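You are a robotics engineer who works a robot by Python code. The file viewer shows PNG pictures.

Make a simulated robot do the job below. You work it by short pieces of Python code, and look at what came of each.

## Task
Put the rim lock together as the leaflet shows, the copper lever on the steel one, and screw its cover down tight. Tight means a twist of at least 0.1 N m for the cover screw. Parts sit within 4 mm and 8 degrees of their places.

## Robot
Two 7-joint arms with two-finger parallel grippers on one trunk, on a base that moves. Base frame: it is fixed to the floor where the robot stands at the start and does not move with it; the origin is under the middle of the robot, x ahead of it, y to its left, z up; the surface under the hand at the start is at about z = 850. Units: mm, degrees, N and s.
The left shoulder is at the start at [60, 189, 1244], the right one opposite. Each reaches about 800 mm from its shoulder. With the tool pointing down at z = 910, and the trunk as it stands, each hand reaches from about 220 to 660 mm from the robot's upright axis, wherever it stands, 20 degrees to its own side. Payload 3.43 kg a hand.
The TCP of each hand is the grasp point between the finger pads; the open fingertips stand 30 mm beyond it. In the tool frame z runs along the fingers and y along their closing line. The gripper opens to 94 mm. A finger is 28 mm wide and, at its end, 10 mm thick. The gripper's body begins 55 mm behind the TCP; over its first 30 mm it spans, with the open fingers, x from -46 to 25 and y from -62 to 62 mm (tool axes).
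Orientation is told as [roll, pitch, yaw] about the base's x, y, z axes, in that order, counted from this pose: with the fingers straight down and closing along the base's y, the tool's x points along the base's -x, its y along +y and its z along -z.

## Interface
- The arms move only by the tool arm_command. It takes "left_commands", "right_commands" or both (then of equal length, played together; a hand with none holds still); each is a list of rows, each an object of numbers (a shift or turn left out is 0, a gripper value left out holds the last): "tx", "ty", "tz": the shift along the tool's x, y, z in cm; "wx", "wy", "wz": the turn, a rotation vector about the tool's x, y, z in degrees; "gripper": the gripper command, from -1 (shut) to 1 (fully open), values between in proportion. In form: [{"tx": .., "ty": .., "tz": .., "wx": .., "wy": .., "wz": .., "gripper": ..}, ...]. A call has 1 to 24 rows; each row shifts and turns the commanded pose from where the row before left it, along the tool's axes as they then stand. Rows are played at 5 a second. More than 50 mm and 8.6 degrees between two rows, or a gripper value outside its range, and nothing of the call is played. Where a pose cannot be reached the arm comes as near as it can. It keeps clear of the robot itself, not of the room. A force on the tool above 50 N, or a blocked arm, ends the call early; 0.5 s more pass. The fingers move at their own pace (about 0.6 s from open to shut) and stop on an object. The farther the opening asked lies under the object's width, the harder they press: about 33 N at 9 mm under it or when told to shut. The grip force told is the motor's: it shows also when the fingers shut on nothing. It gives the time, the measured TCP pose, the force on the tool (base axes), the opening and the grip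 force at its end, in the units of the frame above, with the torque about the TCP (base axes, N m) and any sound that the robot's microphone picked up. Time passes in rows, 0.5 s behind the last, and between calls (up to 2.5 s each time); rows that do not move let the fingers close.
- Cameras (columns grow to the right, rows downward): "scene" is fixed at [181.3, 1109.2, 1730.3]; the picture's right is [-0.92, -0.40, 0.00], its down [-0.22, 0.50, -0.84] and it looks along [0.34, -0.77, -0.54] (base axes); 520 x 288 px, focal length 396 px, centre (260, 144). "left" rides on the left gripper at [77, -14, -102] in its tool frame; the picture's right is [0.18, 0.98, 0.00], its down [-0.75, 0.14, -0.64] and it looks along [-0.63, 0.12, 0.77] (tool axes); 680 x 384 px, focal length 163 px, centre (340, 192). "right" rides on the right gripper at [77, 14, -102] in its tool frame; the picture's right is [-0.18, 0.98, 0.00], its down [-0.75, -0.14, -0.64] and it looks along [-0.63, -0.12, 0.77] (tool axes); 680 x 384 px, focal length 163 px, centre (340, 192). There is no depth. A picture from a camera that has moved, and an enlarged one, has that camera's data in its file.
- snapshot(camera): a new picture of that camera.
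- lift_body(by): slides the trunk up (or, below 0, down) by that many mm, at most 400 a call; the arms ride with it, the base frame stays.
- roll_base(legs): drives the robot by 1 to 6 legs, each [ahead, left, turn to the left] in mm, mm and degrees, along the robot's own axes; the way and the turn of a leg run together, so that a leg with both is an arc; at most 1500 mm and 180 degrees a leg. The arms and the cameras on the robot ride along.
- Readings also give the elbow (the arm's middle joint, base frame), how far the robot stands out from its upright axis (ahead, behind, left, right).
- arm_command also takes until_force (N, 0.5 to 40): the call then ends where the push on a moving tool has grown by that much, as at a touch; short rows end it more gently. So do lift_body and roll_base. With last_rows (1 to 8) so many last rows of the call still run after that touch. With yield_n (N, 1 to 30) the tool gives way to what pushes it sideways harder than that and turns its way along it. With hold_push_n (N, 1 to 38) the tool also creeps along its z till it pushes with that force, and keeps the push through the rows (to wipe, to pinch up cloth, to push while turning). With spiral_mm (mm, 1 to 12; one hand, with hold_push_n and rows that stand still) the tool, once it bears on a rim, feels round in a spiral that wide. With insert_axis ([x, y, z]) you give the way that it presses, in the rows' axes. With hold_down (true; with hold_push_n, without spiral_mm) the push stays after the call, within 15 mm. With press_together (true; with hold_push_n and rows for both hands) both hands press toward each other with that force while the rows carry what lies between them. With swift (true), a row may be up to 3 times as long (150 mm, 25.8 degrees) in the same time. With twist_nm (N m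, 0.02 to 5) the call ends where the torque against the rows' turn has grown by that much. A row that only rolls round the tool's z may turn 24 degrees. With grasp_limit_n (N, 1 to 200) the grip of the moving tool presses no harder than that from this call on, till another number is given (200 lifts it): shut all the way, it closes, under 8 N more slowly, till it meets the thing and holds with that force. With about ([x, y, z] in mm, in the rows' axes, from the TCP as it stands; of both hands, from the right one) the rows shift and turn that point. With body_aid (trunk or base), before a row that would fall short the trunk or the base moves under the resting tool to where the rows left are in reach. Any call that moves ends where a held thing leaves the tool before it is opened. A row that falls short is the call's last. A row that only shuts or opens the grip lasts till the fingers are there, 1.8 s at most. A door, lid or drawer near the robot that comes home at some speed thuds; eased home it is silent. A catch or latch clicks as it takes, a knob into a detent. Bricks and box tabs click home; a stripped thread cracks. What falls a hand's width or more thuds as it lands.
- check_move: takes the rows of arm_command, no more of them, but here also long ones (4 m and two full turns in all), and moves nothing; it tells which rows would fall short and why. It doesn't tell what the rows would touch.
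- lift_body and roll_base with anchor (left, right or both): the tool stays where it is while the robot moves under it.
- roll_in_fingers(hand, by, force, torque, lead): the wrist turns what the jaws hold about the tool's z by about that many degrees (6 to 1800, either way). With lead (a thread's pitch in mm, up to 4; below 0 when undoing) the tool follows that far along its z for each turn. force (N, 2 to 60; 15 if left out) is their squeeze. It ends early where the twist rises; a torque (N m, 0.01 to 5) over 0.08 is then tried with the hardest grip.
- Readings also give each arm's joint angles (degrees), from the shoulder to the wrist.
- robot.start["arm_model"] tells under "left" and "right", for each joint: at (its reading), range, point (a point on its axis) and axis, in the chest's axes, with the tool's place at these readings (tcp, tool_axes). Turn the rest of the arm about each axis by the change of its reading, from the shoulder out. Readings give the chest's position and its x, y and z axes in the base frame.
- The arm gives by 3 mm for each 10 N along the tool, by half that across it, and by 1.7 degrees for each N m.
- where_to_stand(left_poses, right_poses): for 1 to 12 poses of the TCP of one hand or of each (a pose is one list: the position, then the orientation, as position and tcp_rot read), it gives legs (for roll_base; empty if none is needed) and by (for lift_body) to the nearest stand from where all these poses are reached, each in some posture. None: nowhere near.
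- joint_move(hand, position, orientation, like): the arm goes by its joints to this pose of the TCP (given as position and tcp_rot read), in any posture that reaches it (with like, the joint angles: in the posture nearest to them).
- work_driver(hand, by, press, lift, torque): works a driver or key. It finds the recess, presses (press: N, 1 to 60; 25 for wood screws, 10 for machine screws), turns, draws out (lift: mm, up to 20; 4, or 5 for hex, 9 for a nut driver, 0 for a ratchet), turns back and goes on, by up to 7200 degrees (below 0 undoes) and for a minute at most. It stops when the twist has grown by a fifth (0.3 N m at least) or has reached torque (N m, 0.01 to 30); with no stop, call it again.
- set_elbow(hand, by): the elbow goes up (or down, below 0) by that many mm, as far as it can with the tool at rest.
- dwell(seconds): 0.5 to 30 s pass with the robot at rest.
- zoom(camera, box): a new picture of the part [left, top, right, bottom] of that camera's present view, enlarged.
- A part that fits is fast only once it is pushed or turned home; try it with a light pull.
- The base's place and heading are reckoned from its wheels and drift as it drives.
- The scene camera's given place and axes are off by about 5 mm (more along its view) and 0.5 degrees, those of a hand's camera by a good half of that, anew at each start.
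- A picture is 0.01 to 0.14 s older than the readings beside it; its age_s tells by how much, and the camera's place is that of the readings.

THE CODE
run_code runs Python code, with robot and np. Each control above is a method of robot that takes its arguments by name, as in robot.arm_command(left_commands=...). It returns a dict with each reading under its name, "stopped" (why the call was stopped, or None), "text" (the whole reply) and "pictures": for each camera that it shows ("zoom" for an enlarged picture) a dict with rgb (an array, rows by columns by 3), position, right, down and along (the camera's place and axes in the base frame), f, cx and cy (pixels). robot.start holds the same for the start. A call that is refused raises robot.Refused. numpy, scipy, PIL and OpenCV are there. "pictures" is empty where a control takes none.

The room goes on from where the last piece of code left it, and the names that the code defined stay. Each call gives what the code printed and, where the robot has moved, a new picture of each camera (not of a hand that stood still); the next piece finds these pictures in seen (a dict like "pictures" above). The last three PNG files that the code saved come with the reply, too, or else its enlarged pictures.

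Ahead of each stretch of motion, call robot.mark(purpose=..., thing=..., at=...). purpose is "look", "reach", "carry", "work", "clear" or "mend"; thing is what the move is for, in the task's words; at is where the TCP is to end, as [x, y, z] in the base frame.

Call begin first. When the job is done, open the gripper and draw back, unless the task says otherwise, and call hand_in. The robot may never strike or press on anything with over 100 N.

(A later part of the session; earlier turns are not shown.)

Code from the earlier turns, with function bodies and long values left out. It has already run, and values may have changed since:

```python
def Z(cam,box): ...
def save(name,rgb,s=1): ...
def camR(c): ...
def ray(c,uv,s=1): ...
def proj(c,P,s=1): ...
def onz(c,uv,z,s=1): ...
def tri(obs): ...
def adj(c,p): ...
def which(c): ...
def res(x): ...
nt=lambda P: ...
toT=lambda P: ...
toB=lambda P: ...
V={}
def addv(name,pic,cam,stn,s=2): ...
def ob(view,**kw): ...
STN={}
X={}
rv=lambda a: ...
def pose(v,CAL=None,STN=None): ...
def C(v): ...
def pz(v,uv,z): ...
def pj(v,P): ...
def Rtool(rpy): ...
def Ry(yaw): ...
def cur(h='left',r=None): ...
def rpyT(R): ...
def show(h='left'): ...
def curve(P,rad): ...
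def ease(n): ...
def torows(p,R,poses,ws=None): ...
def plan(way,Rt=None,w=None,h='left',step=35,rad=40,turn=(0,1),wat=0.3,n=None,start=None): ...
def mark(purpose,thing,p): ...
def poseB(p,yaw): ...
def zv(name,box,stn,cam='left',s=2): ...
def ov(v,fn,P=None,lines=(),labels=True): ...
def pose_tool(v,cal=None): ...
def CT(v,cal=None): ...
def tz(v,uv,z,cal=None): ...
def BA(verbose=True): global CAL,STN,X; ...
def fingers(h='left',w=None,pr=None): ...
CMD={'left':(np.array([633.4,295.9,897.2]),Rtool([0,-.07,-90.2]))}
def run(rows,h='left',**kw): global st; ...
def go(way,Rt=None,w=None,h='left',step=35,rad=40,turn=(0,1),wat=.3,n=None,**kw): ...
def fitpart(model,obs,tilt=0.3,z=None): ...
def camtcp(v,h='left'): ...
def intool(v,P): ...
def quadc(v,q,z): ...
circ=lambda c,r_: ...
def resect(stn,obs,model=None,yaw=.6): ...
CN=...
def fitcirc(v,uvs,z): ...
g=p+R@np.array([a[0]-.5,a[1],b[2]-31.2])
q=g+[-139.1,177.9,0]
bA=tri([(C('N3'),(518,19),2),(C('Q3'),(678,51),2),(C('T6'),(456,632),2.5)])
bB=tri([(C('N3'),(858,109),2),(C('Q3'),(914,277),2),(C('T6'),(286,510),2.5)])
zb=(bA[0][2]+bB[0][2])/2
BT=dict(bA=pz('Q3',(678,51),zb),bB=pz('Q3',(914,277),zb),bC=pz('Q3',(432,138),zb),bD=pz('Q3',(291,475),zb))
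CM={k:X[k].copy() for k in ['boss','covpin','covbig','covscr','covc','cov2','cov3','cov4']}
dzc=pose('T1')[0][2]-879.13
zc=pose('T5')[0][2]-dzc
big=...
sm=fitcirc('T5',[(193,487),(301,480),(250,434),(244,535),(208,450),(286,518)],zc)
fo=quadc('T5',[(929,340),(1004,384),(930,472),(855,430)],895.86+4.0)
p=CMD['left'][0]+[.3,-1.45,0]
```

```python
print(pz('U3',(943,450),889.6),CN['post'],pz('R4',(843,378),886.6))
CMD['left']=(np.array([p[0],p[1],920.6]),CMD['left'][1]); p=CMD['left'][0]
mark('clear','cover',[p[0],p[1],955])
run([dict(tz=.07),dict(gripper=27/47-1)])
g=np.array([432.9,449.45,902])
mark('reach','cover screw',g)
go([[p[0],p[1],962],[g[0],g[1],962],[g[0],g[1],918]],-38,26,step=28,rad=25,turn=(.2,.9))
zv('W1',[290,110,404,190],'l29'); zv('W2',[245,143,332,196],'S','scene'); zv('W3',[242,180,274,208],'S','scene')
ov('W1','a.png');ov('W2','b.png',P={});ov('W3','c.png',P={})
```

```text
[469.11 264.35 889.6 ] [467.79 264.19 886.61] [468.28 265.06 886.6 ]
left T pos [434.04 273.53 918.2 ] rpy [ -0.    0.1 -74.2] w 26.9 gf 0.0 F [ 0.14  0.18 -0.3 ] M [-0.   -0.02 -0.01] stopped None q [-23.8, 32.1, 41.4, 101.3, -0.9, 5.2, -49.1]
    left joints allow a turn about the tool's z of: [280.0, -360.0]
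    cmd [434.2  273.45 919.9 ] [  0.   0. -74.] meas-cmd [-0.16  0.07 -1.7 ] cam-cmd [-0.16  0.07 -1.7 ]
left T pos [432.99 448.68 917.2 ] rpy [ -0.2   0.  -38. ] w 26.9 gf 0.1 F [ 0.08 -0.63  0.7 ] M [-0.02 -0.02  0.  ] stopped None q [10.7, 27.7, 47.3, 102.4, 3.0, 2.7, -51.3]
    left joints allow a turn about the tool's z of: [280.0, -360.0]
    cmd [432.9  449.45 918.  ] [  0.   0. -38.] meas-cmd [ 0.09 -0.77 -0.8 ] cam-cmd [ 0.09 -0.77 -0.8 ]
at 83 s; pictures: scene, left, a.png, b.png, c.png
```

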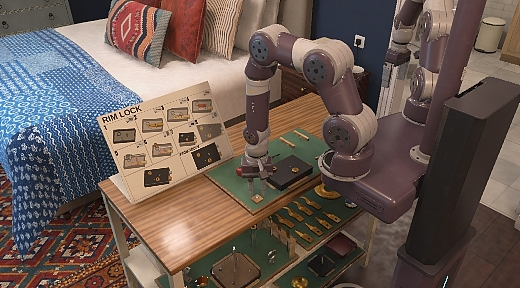

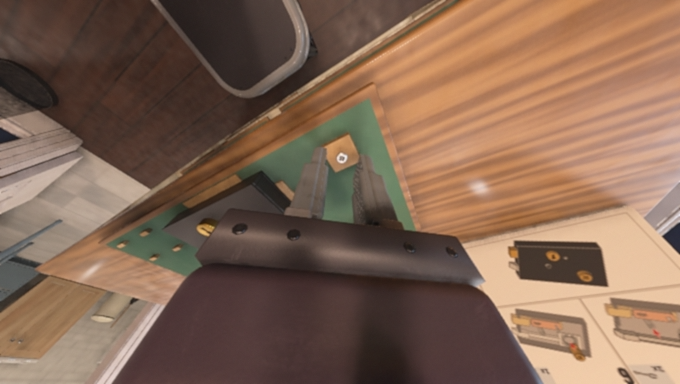

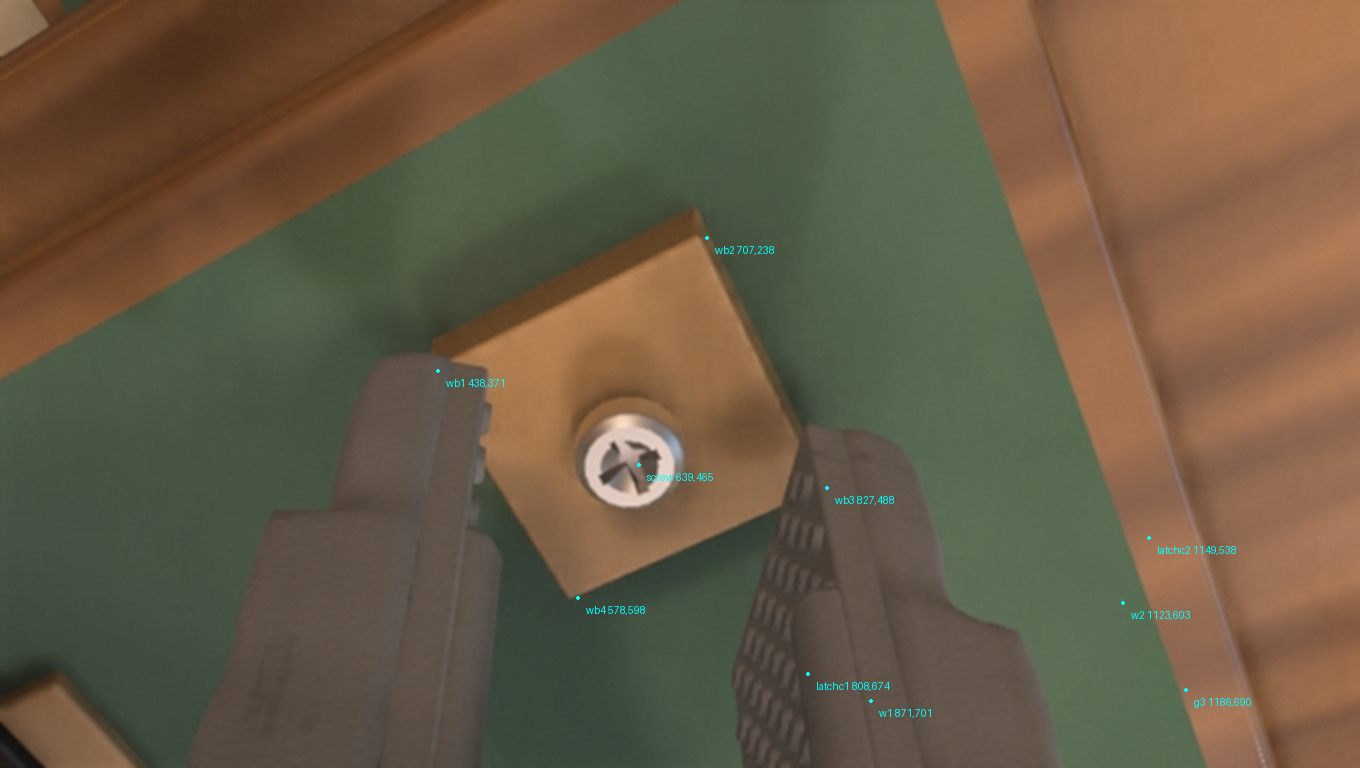

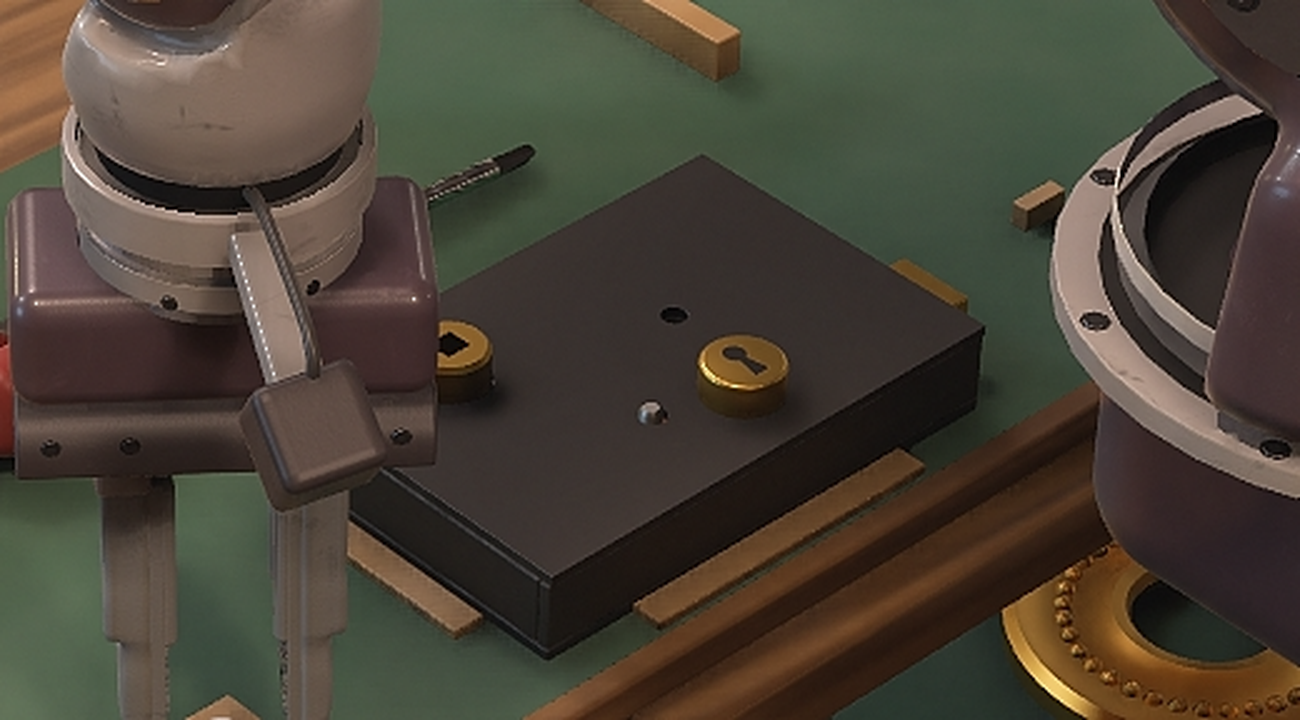

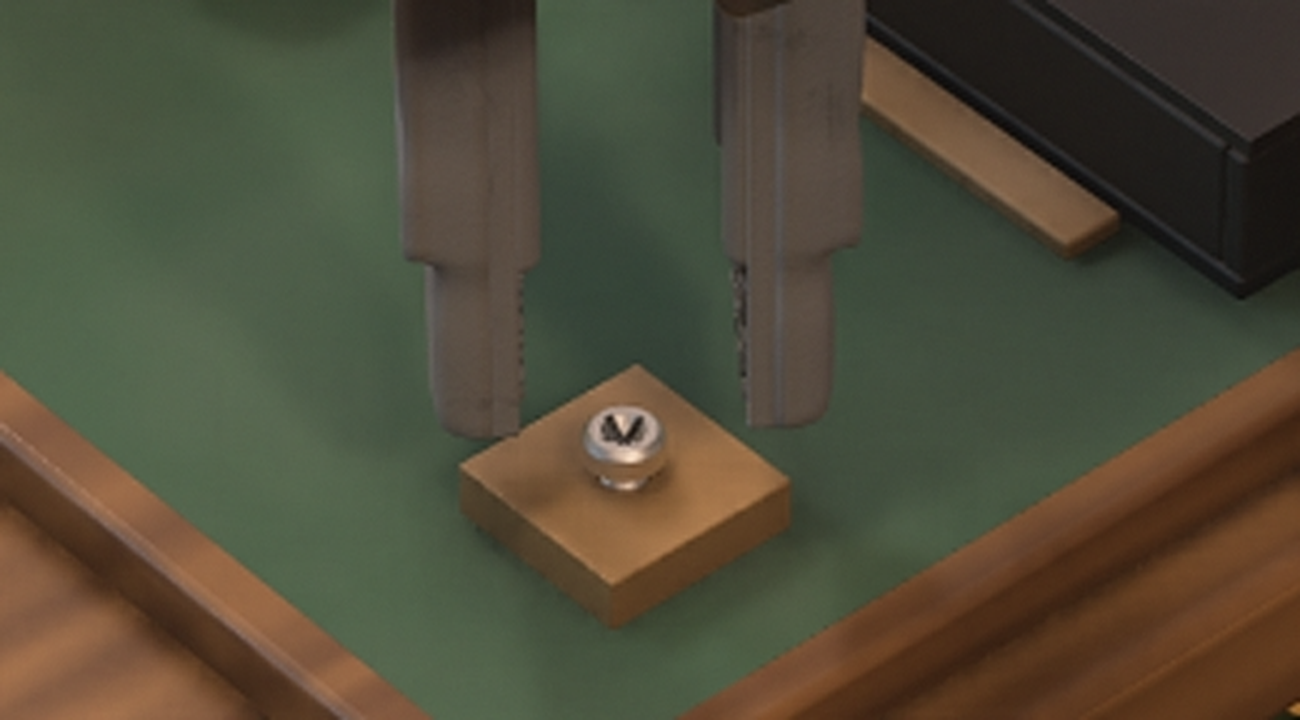

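```python
ob('W1',screw=(630,467),wb2=(700,234),wb4=(570,599))
BA(['screw','wb2','wb4']); print(STN['l29'])
a=intool('W1',X['screw']); print(a, fitcirc('W1',[(575,462),(685,460),(630,412),(592,427),(670,428)],X['screw'][2]-1.5), fitcirc('W1',[(630,396),(598,406),(660,404),(580,430)],X['screw'][2]-4.4))
p,R=CMD['left']; g=p+R@np.array([a[0],a[1],a[2]-25.3]); print(g)
print('cover hole',pz('W2',(674,315),889.3),pz('R3',(674,285),886.6))
if np.linalg.norm((g-p)[:2])<3:
    mark('reach','cover screw',g)
    go([g],w=18,wat=0,step=6)
    zv('W4',[242,180,274,208],'S','scene'); zv('W5',[310,135,380,190],'l30')
    run([dict(gripper=-1),dict()])
    zv('W6',[242,180,274,208],'S','scene'); zv('W7',[310,135,380,190],'l31')
    ov('W4','a.png',P={});ov('W6','b.png',P={});ov('W7','c.png',P={})
```

```text
rms 0.5218078041793186 {'scene': array([-0.45,  8.09,  3.43, -0.45, -0.02,  0.  ]), 'left': array([-0.84,  0.25,  4.51,  0.01, -0.02, -0.17]), 'right': array([-2.6 , -1.05, -1.83, -0.08,  0.14,  0.1 ]), 'odo': array([0.86, 2.28, 0.08])} sd left [0.3  0.54 0.6  0.09 0.09 0.09]
  outlier LA Ca [0.14 3.05]
  outlier R1 ring [-0.36  2.5 ]
screw [432.88 449.33 876.64] [0.45 0.43 0.72]
wb2 [417.7  464.34 869.67] [0.47 0.45 0.7 ]
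wb4 [447.79 434.4  869.68] [0.43 0.41 0.7 ]
[ 0.41  0.44 -0.25  0.02 -0.01  0.01]
[ 0.12  1.09 40.46] (array([433.29, 449.11, 875.14]), np.float64(5.477575184850331), np.float64(0.046192825040182406)) (array([432.87, 449.36, 872.24]), np.float64(5.321010303196056), np.float64(0.010203342802997284))
[433.47 450.38 902.84]
cover hole [467.9  263.39 889.3 ] [467.47 264.52 886.6 ]
left T pos [434.07 449.19 901.2 ] rpy [ -0.2   0.1 -38. ] w 17.8 gf 0.0 F [ 0.17 -0.36 -0.7 ] M [-0.03  0.01 -0.03] stopped None q [10.7, 28.1, 52.2, 97.0, 1.7, 2.9, -50.1]
    left joints allow a turn about the tool's z of: [280.0, -360.0]
    cmd [433.47 450.38 902.84] [  0.   0. -38.] meas-cmd [ 0.6  -1.19 -1.64] cam-cmd [ 0.6  -1.19 -1.64]
left T pos [434.08 449.41 901.5 ] rpy [ -0.2   0.2 -38. ] w 9.4 gf 33.1 F [ 0.04 -0.09  0.2 ] M [0.03 0.04 0.05] stopped None q [10.8, 28.1, 52.0, 97.1, 1.3, 3.0, -49.7]
    left joints allow a turn about the tool's z of: [280.0, -360.0]
    cmd [433.47 450.38 902.84] [  0.   0. -38.] meas-cmd [ 0.6  -0.97 -1.34] cam-cmd [ 0.6  -0.97 -1.34]
at 85 s; pictures: scene, left, a.png, b.png, c.png
```

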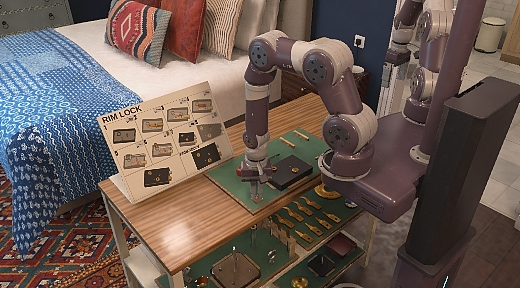

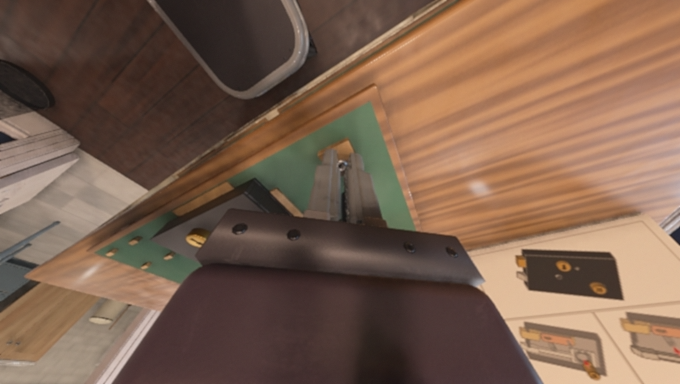

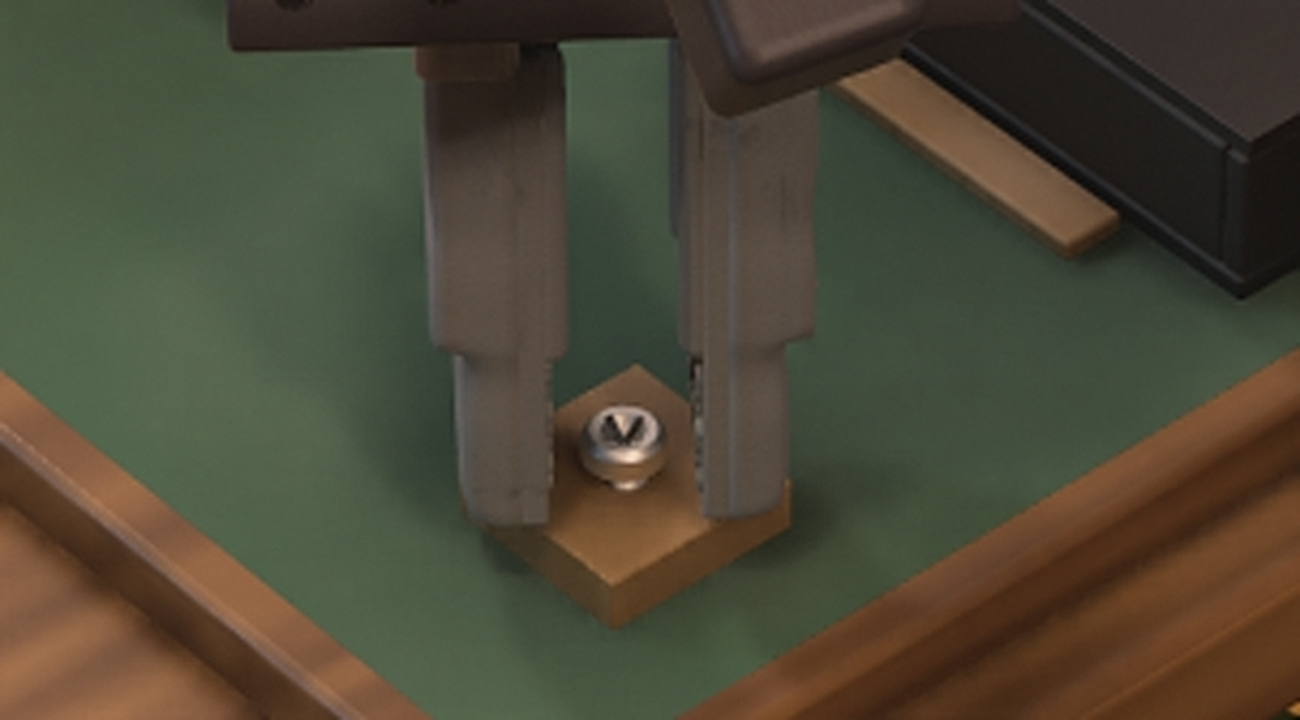

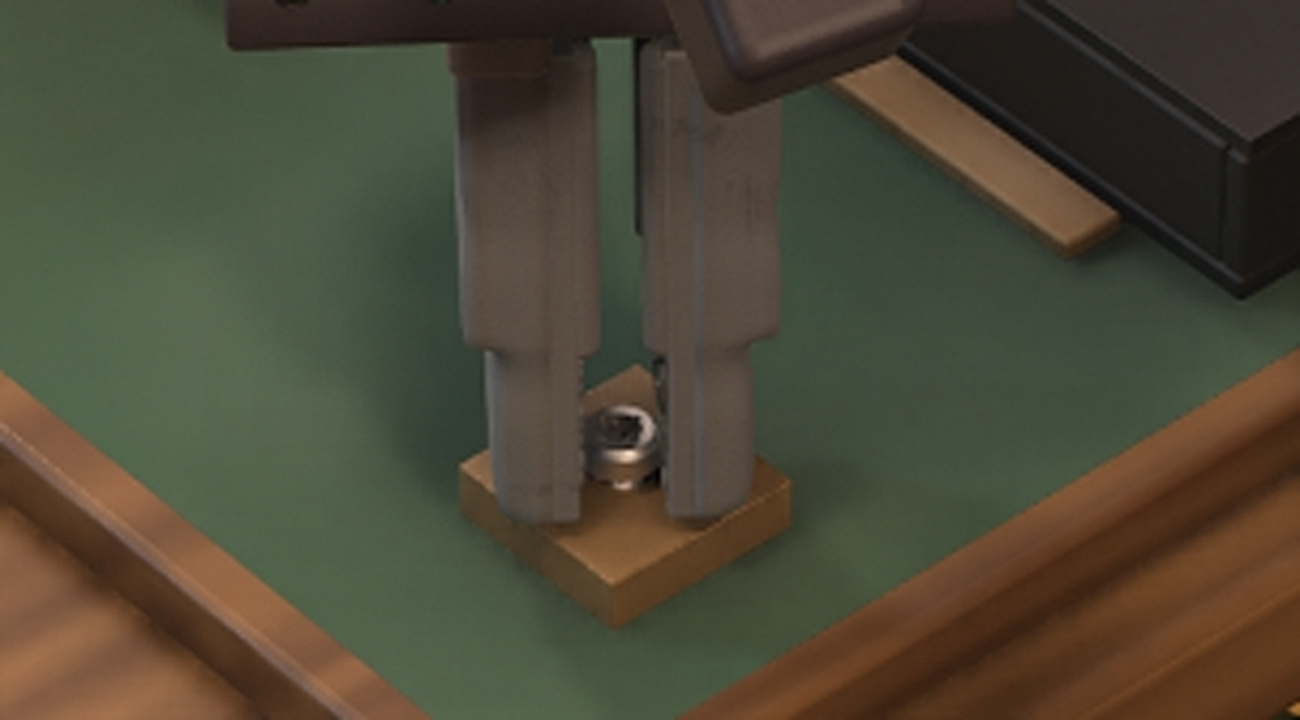

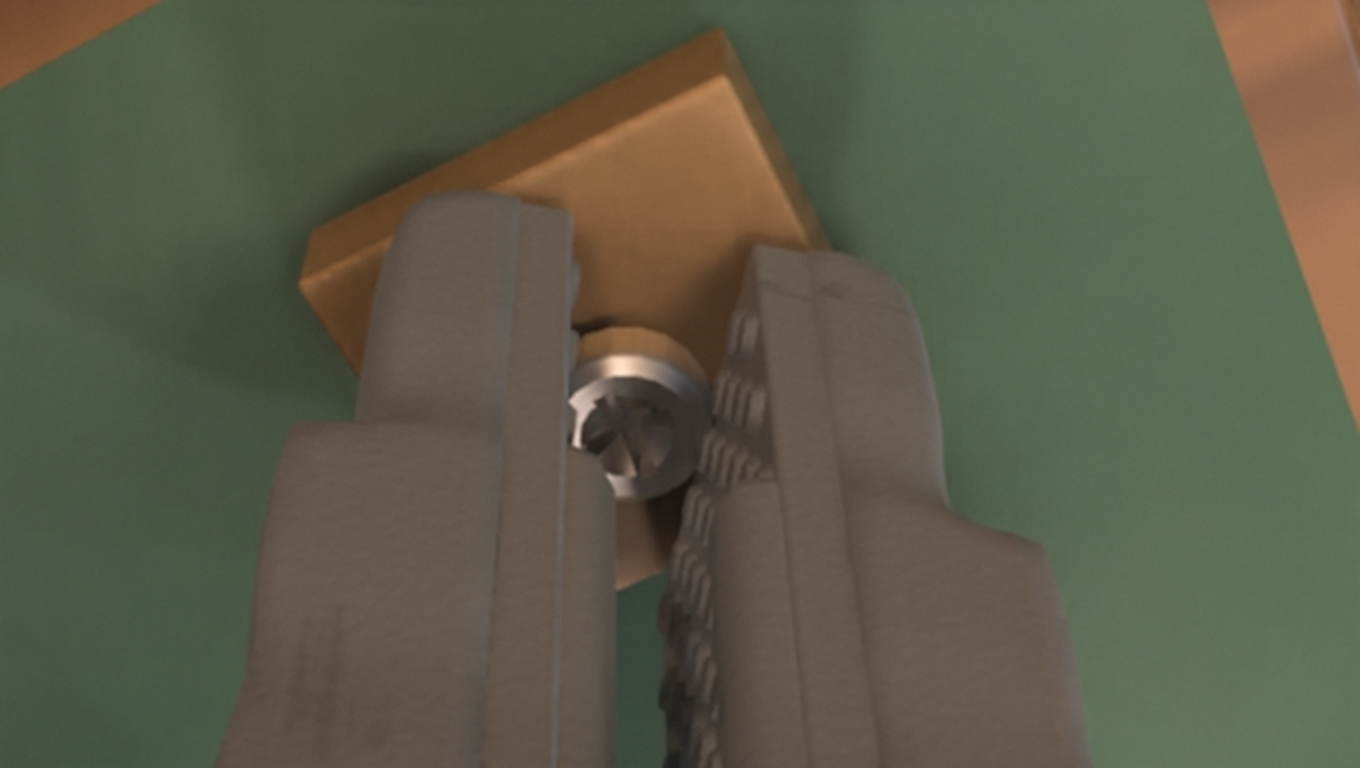

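```python
q=CN['post']+[.5,.3,0]
mark('carry','cover screw',[q[0],q[1],926])
go([[g[0],g[1],968],[q[0],q[1],968],[q[0],q[1],937]],step=22,rad=26)
zv('Y1',[310,135,380,190],'l32'); zv('Y2',[220,70,480,215],'l32'); zv('Y3',[272,155,308,185],'S','scene'); zv('Y4',[610,65,680,110],'r2','right')
ov('Y1','a.png',P=CN);ov('Y2','b.png',P=CN);ov('Y3','c.png',P={})
```

```text
left T pos [469.05 262.64 935.8 ] rpy [ -0.1   0.2 -38.1] w 9.4 gf 33.1 F [-0.88  0.47 -0.2 ] M [0.01 0.   0.01] stopped None q [-22.9, 29.2, 44.0, 92.1, 0.2, 14.7, -15.0]
    left joints allow a turn about the tool's z of: [150.0, -180.0]
    cmd [468.29 264.49 937.  ] [  0.   0. -38.] meas-cmd [ 0.76 -1.84 -1.2 ] cam-cmd [ 0.76 -1.84 -1.2 ]
at 88 s; pictures: scene, left, a.png, b.png, c.png
```

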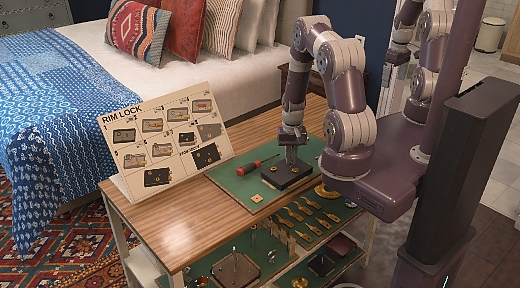

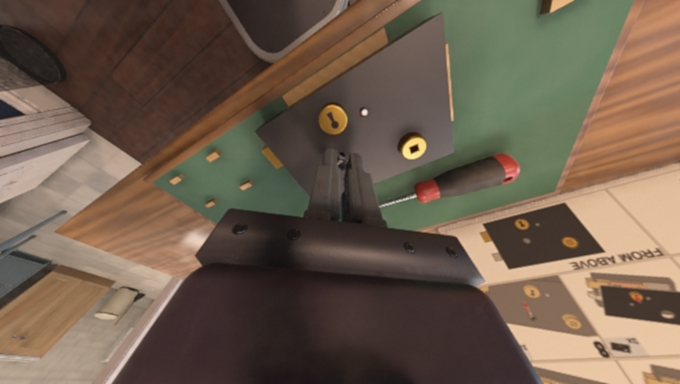

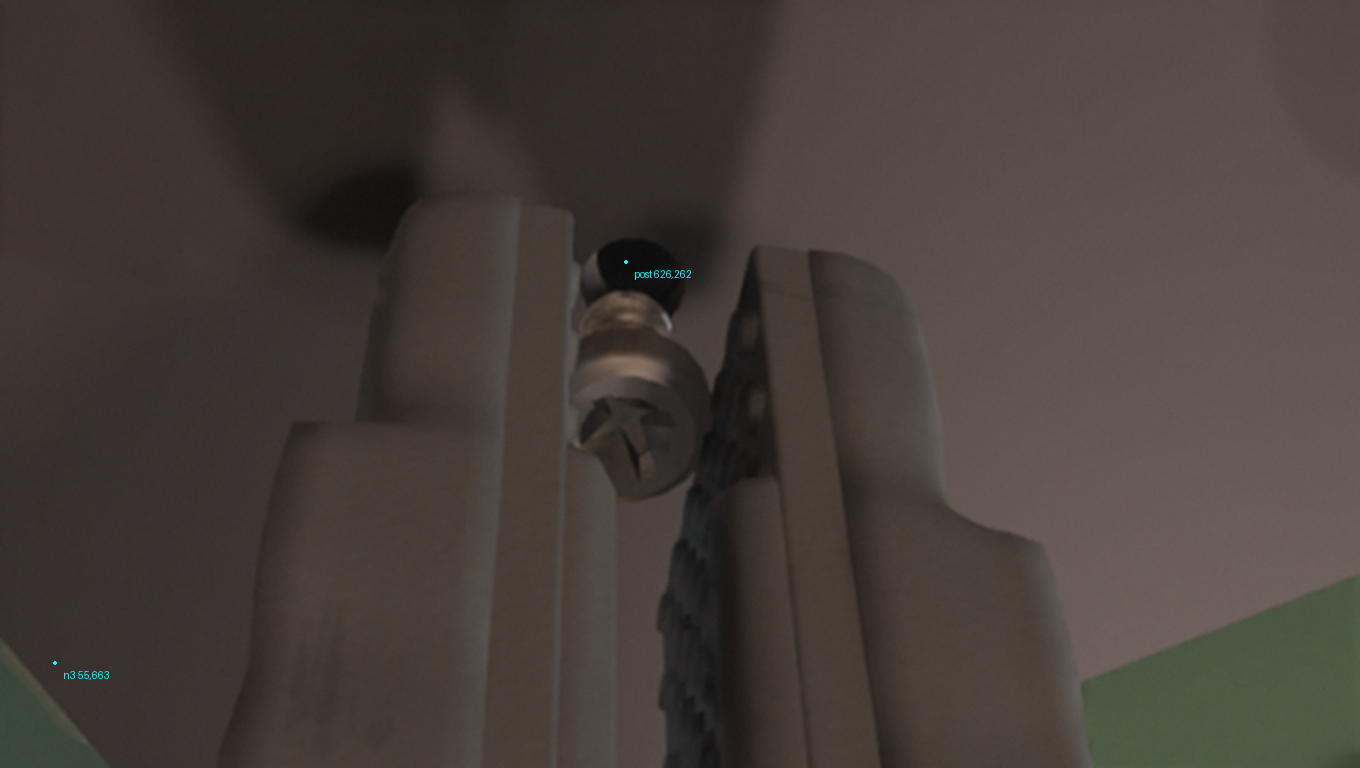

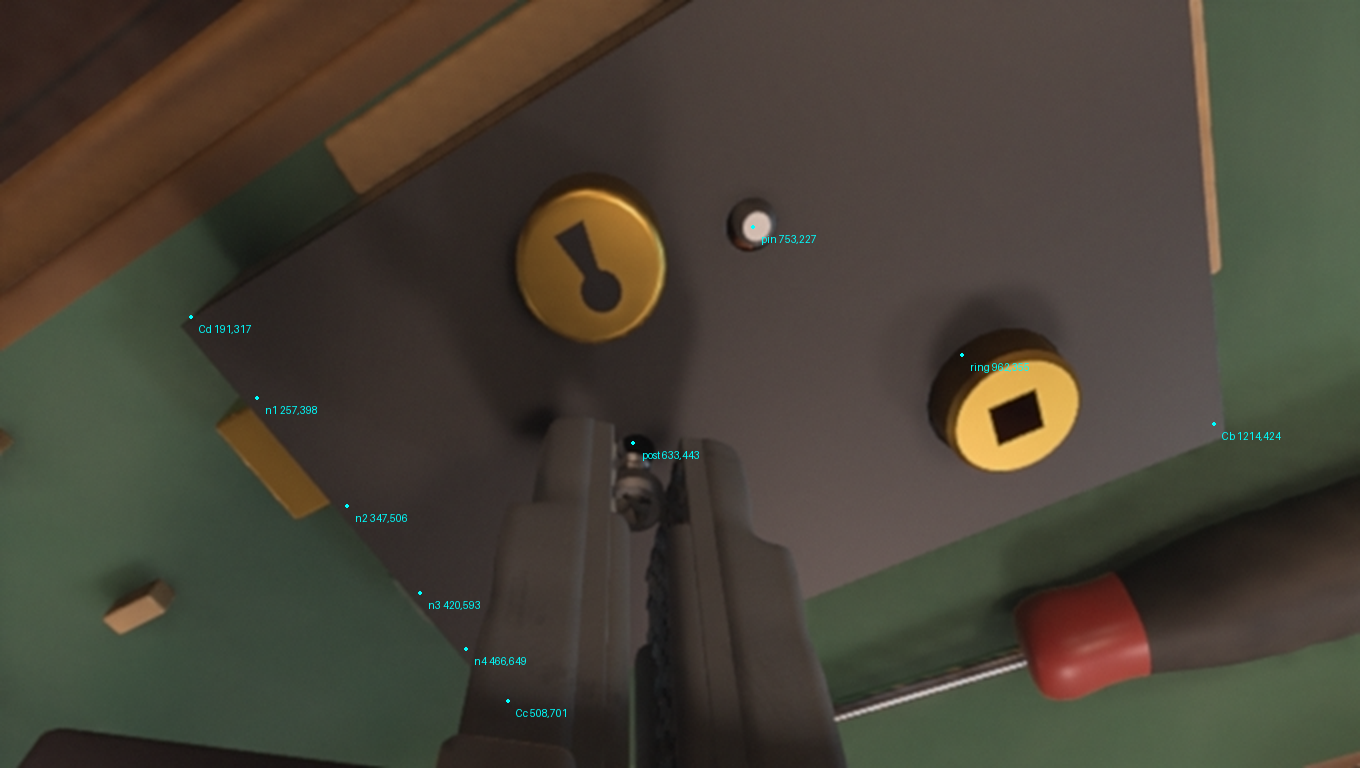

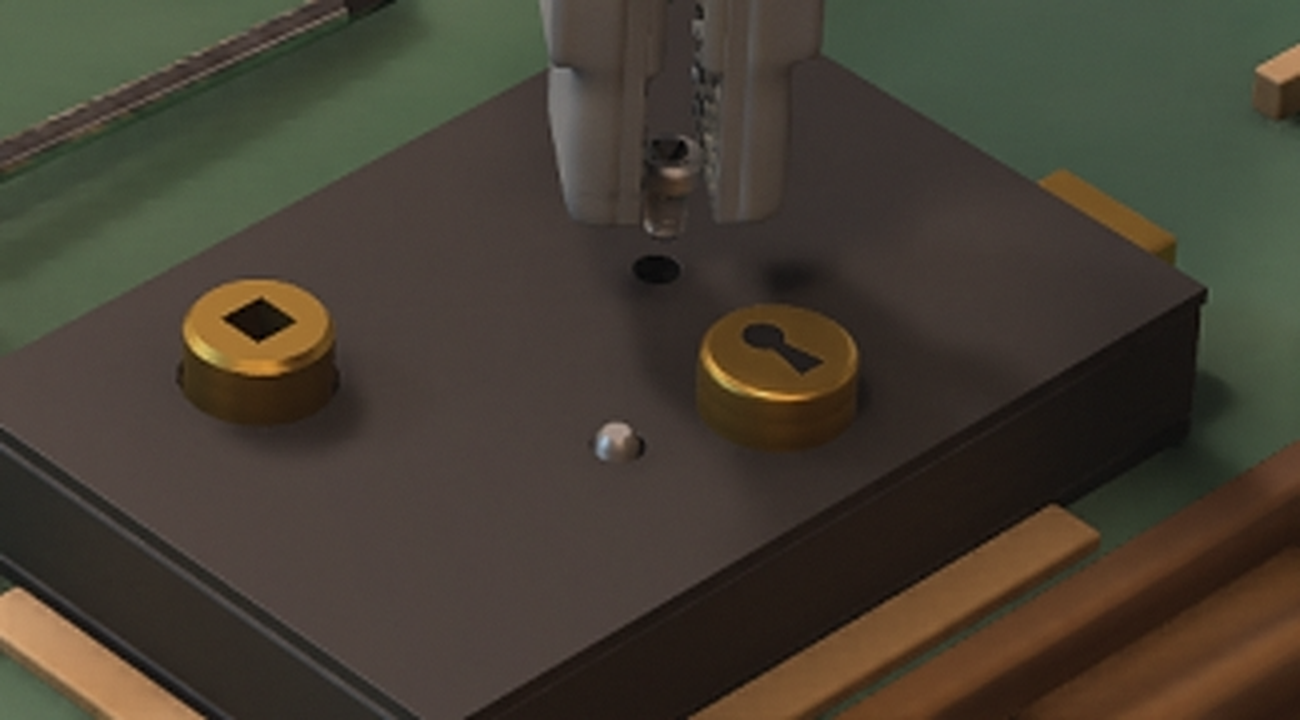

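```python
REF={**CN,**BT}
resect('l31',[('W7','wb2',(728,72)),('W7','wb1',(299,286)),('W7','screw',(634,440))],X)
resect('l32',[('Y2','pin',(757,226)),('Y2','bD',(325,143)),('Y2','bB',(1221,271))],REF)
dzs=pose('W7')[0][2]-X['screw'][2]; zt=pose('Y1')[0][2]-dzs; print(dzs,zt,intool('W7',X['screw']))
head=pz('Y1',(634,440),zt); print('head',head,fitcirc('Y1',[(630,326),(585,338),(680,345),(704,375)],zt-4.4))
print('shank',fitcirc('Y1',[(625,291),(590,305),(660,305),(672,325),(581,325)],zt-13.5))
ch=fitcirc('Y1',[(582,280),(686,285),(635,237),(598,250),(672,252),(588,303),(676,312)],889.3); print('cover hole',ch)
print('post edge',[pz('Y1',q_,886.6) for q_ in [(597,255),(599,272),(608,287)]],CN['post'])
print('boss',pz('Y2',(590,267),898.9))
im=V['Y1']['pic']['rgb'][100:200,260:380].astype(float); save('a.png',np.clip((im/255)**.5*300,0,255),8)
ov('Y4','b.png',P={'post':CN['post'],'ch':ch[0],'head':head,'tip':head-[0,0,14]},labels=False); ov('Y3','c.png',P={'post':CN['post'],'ch':ch[0],'head':head,'tip':head-[0,0,14]},labels=False)
```

```text
resect [ 2.61 -0.33 -2.61  0.01 -0.02 -0.9 ] res [ 2.26 -1.06  1.64  1.71 -4.01 -0.57]
resect [ 0.03 -0.71 -0.7   0.01  0.    0.22] res [-0.3   0.36  0.2  -0.19  0.13 -0.23]
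121.54748873917458 912.7518371484126 [ 2.05  0.03 22.56]
head [466.72 264.8  912.75] (array([466.24, 264.61, 908.35]), np.float64(5.0290823319674205), np.float64(0.05791375595109738))
shank (array([466.48, 264.42, 899.25]), np.float64(3.0533298224816825), np.float64(0.058852393301037864))
cover hole (array([468.19, 264.25, 889.3 ]), np.float64(3.601837532104833), np.float64(0.07003059051326233))
post edge [array([466.21, 262.34, 886.6 ]), array([467.43, 261.86, 886.6 ]), array([468.76, 261.9 , 886.6 ])] [467.79 264.19 886.61]
boss [433.31 273.9  898.9 ]
at 88 s; pictures: a.png, b.png, c.png
```

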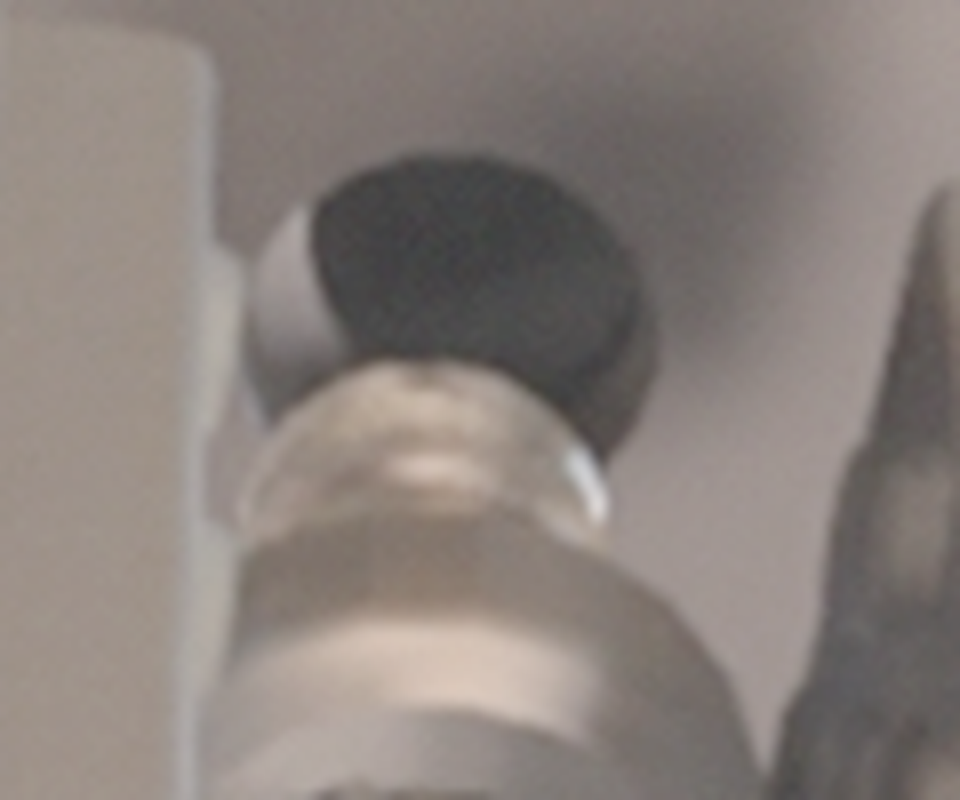

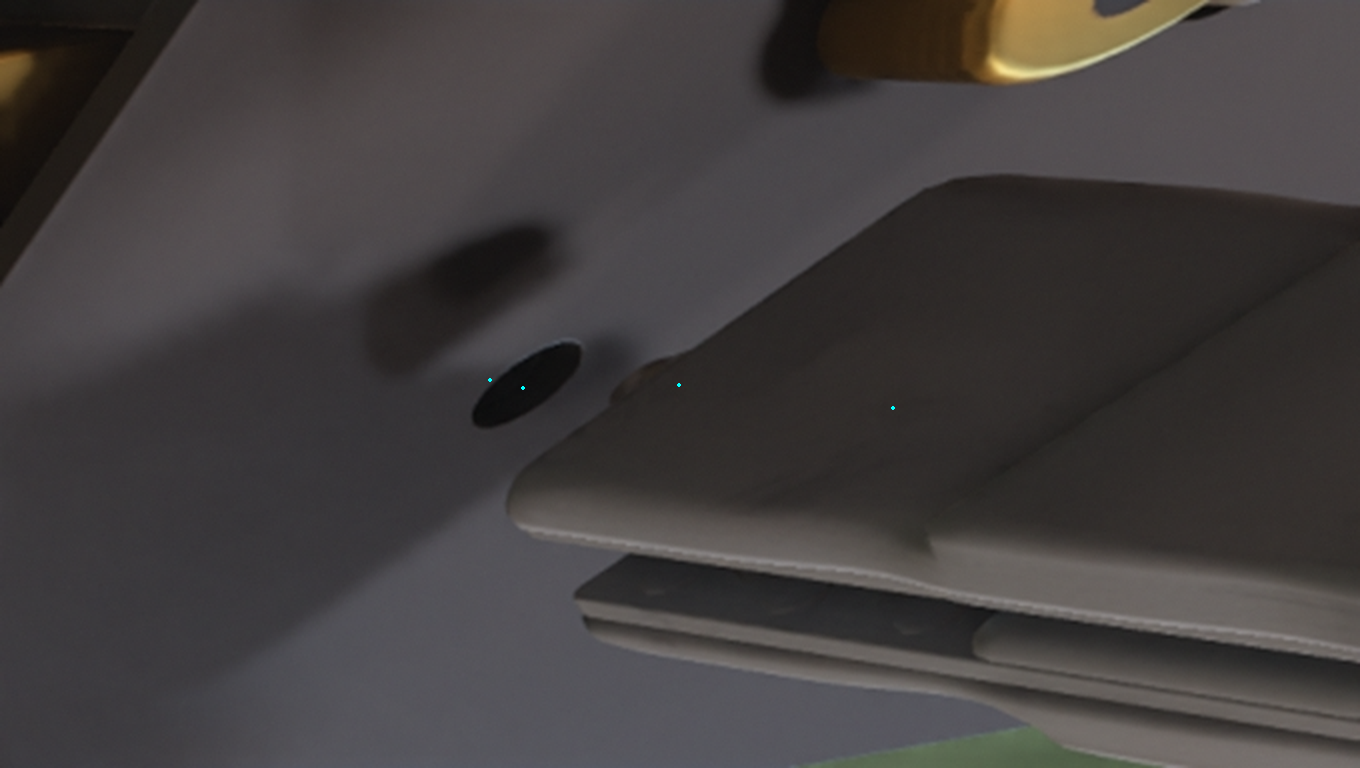

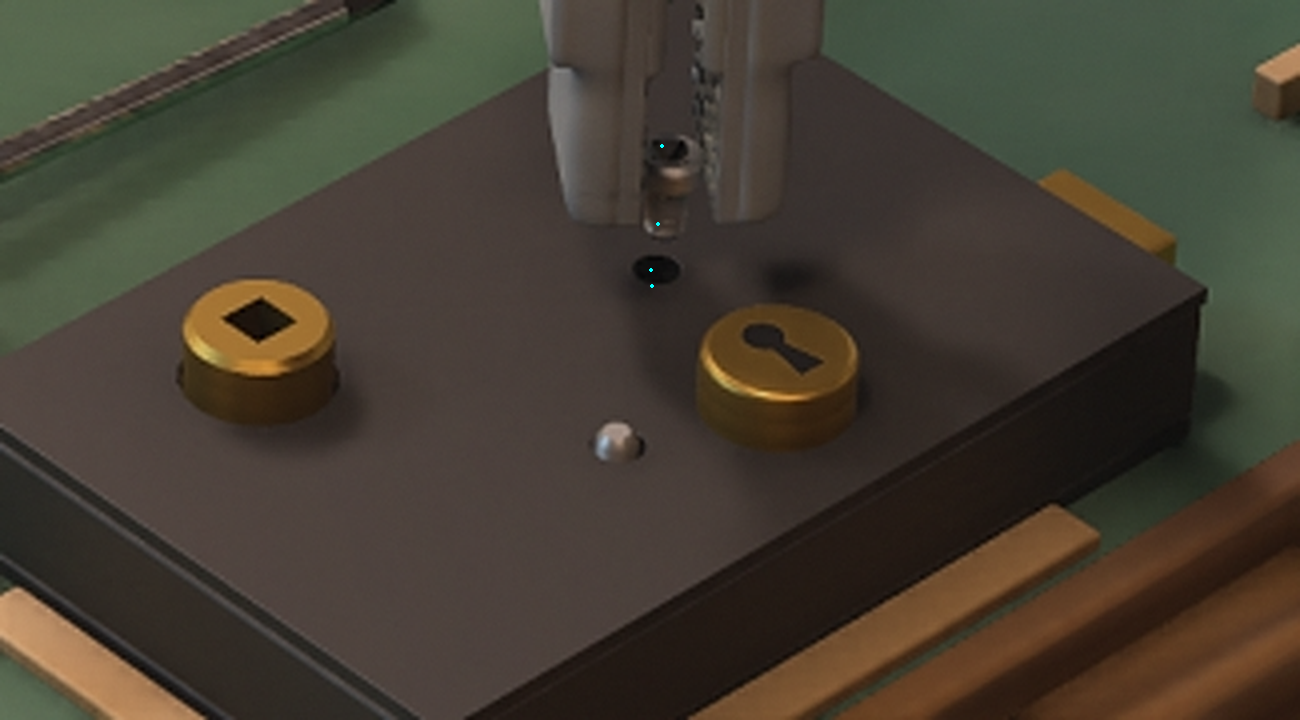

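```python
p=CMD['left'][0]+[.15,.5,0]
mark('carry','cover screw',[p[0],p[1],926])
go([[p[0],p[1],935],[p[0],p[1],922.5]],step=2.5,rad=1,until_force=4)
zv('Y5',[310,135,380,190],'l33'); zv('Y6',[220,70,480,215],'l33'); zv('Y7',[272,155,308,185],'S','scene'); print(camtcp('Y5'))
ov('Y5','a.png',P={});ov('Y6','b.png',P={});ov('Y7','c.png',P={})
```

```text
left T pos [469.34 263.89 922.  ] rpy [  0.    0.1 -38.1] w 9.4 gf 32.6 F [ 2.03 -1.48 -0.9 ] M [-0.03 -0.01  0.  ] stopped stopped in row 9 (left hand): the force on the tool changed by as much as was asked; the commanded pose now lies on the row's line, as far along as the tool got q [-22.8, 31.4, 44.5, 90.7, 0.3, 13.4, -15.2]
    left joints allow a turn about the tool's z of: [150.0, -180.0]
    stopped in row 9 (left hand): the force on the tool changed by as much as was asked; the commanded pose now lies on the row's line, as far along as the tool got
    cmd [468.44 264.99 922.5 ] [  0.   0. -38.] meas-cmd [ 0.91 -1.1  -0.5 ] cam-cmd [ 0.91 -1.1  -0.5 ]
[469.   262.29 921.7 ]
at 90 s; pictures: scene, left, a.png, b.png, c.png
```

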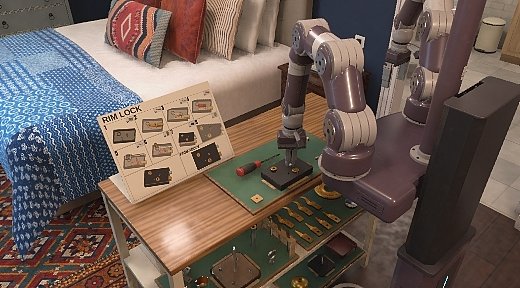

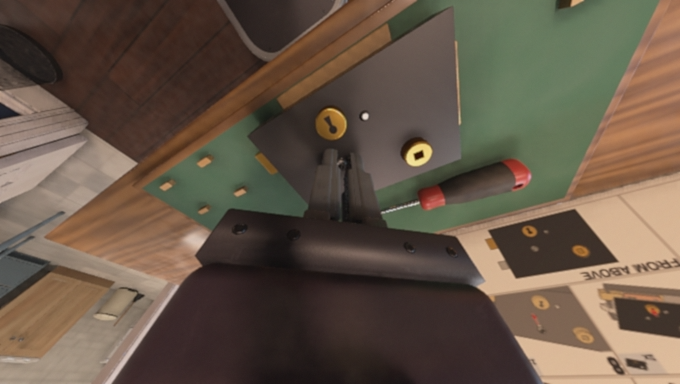

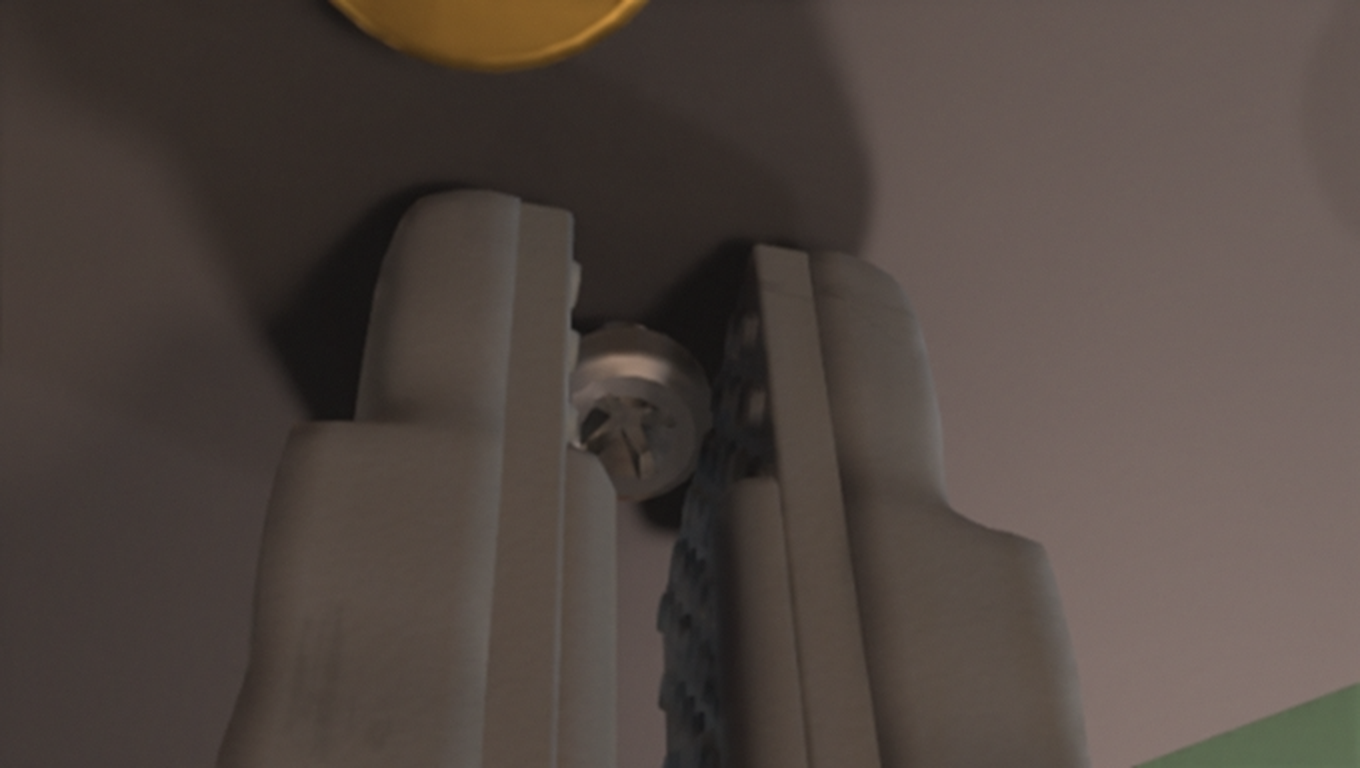

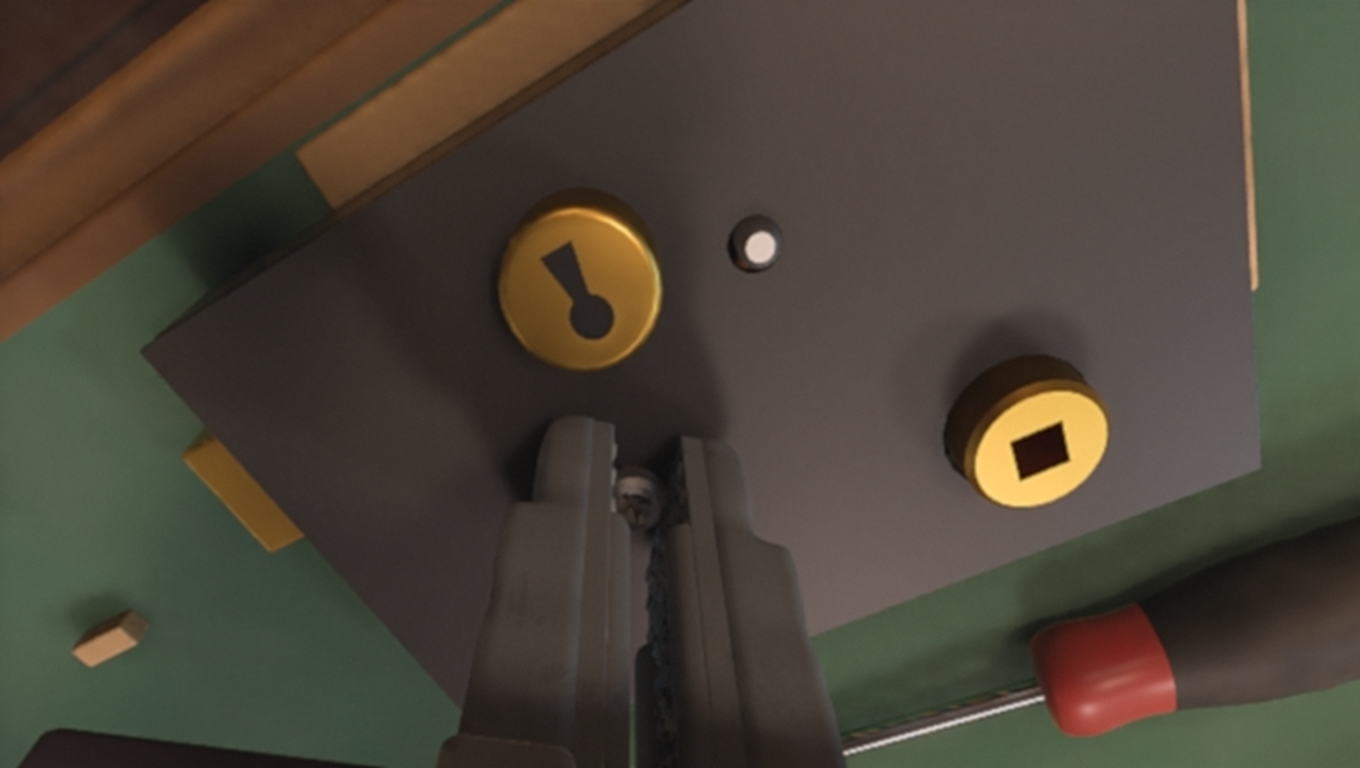

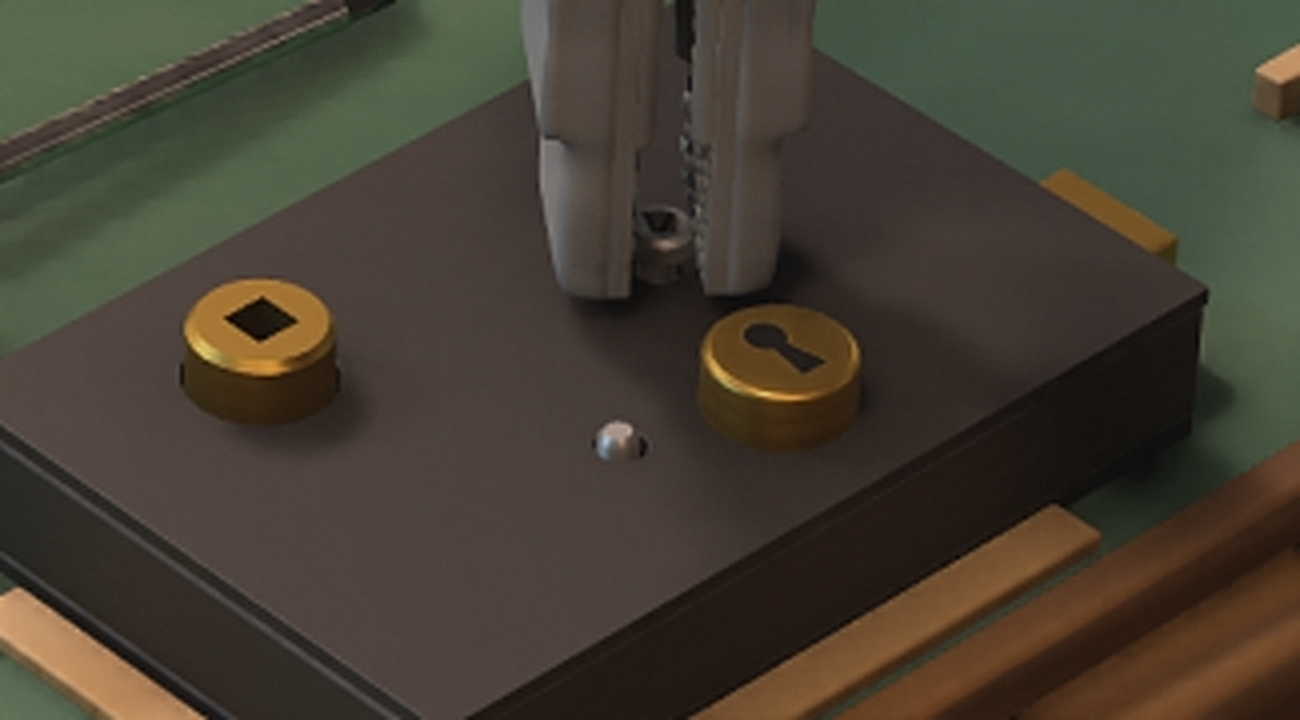

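```python
mark('work','cover screw',[469,263.5,919.5])
st=robot.roll_in_fingers(hand='left',by=720,force=15,torque=0.2,lead=0.8); show()
zv('Y8',[310,135,380,190],'l34'); zv('Y9',[272,155,308,185],'S','scene')
ov('Y8','a.png',P={});ov('Y9','b.png',P={})
```

```text
left T pos [467.66 264.42 921.  ] rpy [ -0.2  -0.5 -39.1] w 16.9 gf 0.1 F [-0.18 -0.09 -1.4 ] M [0.01 0.   0.  ] stopped None q [-22.6, 33.2, 41.3, 93.6, 1.3, 11.2, -17.4]
    fingers rolled: 720.0
    strokes: 6
at 118 s; pictures: scene, left, a.png, b.png
```

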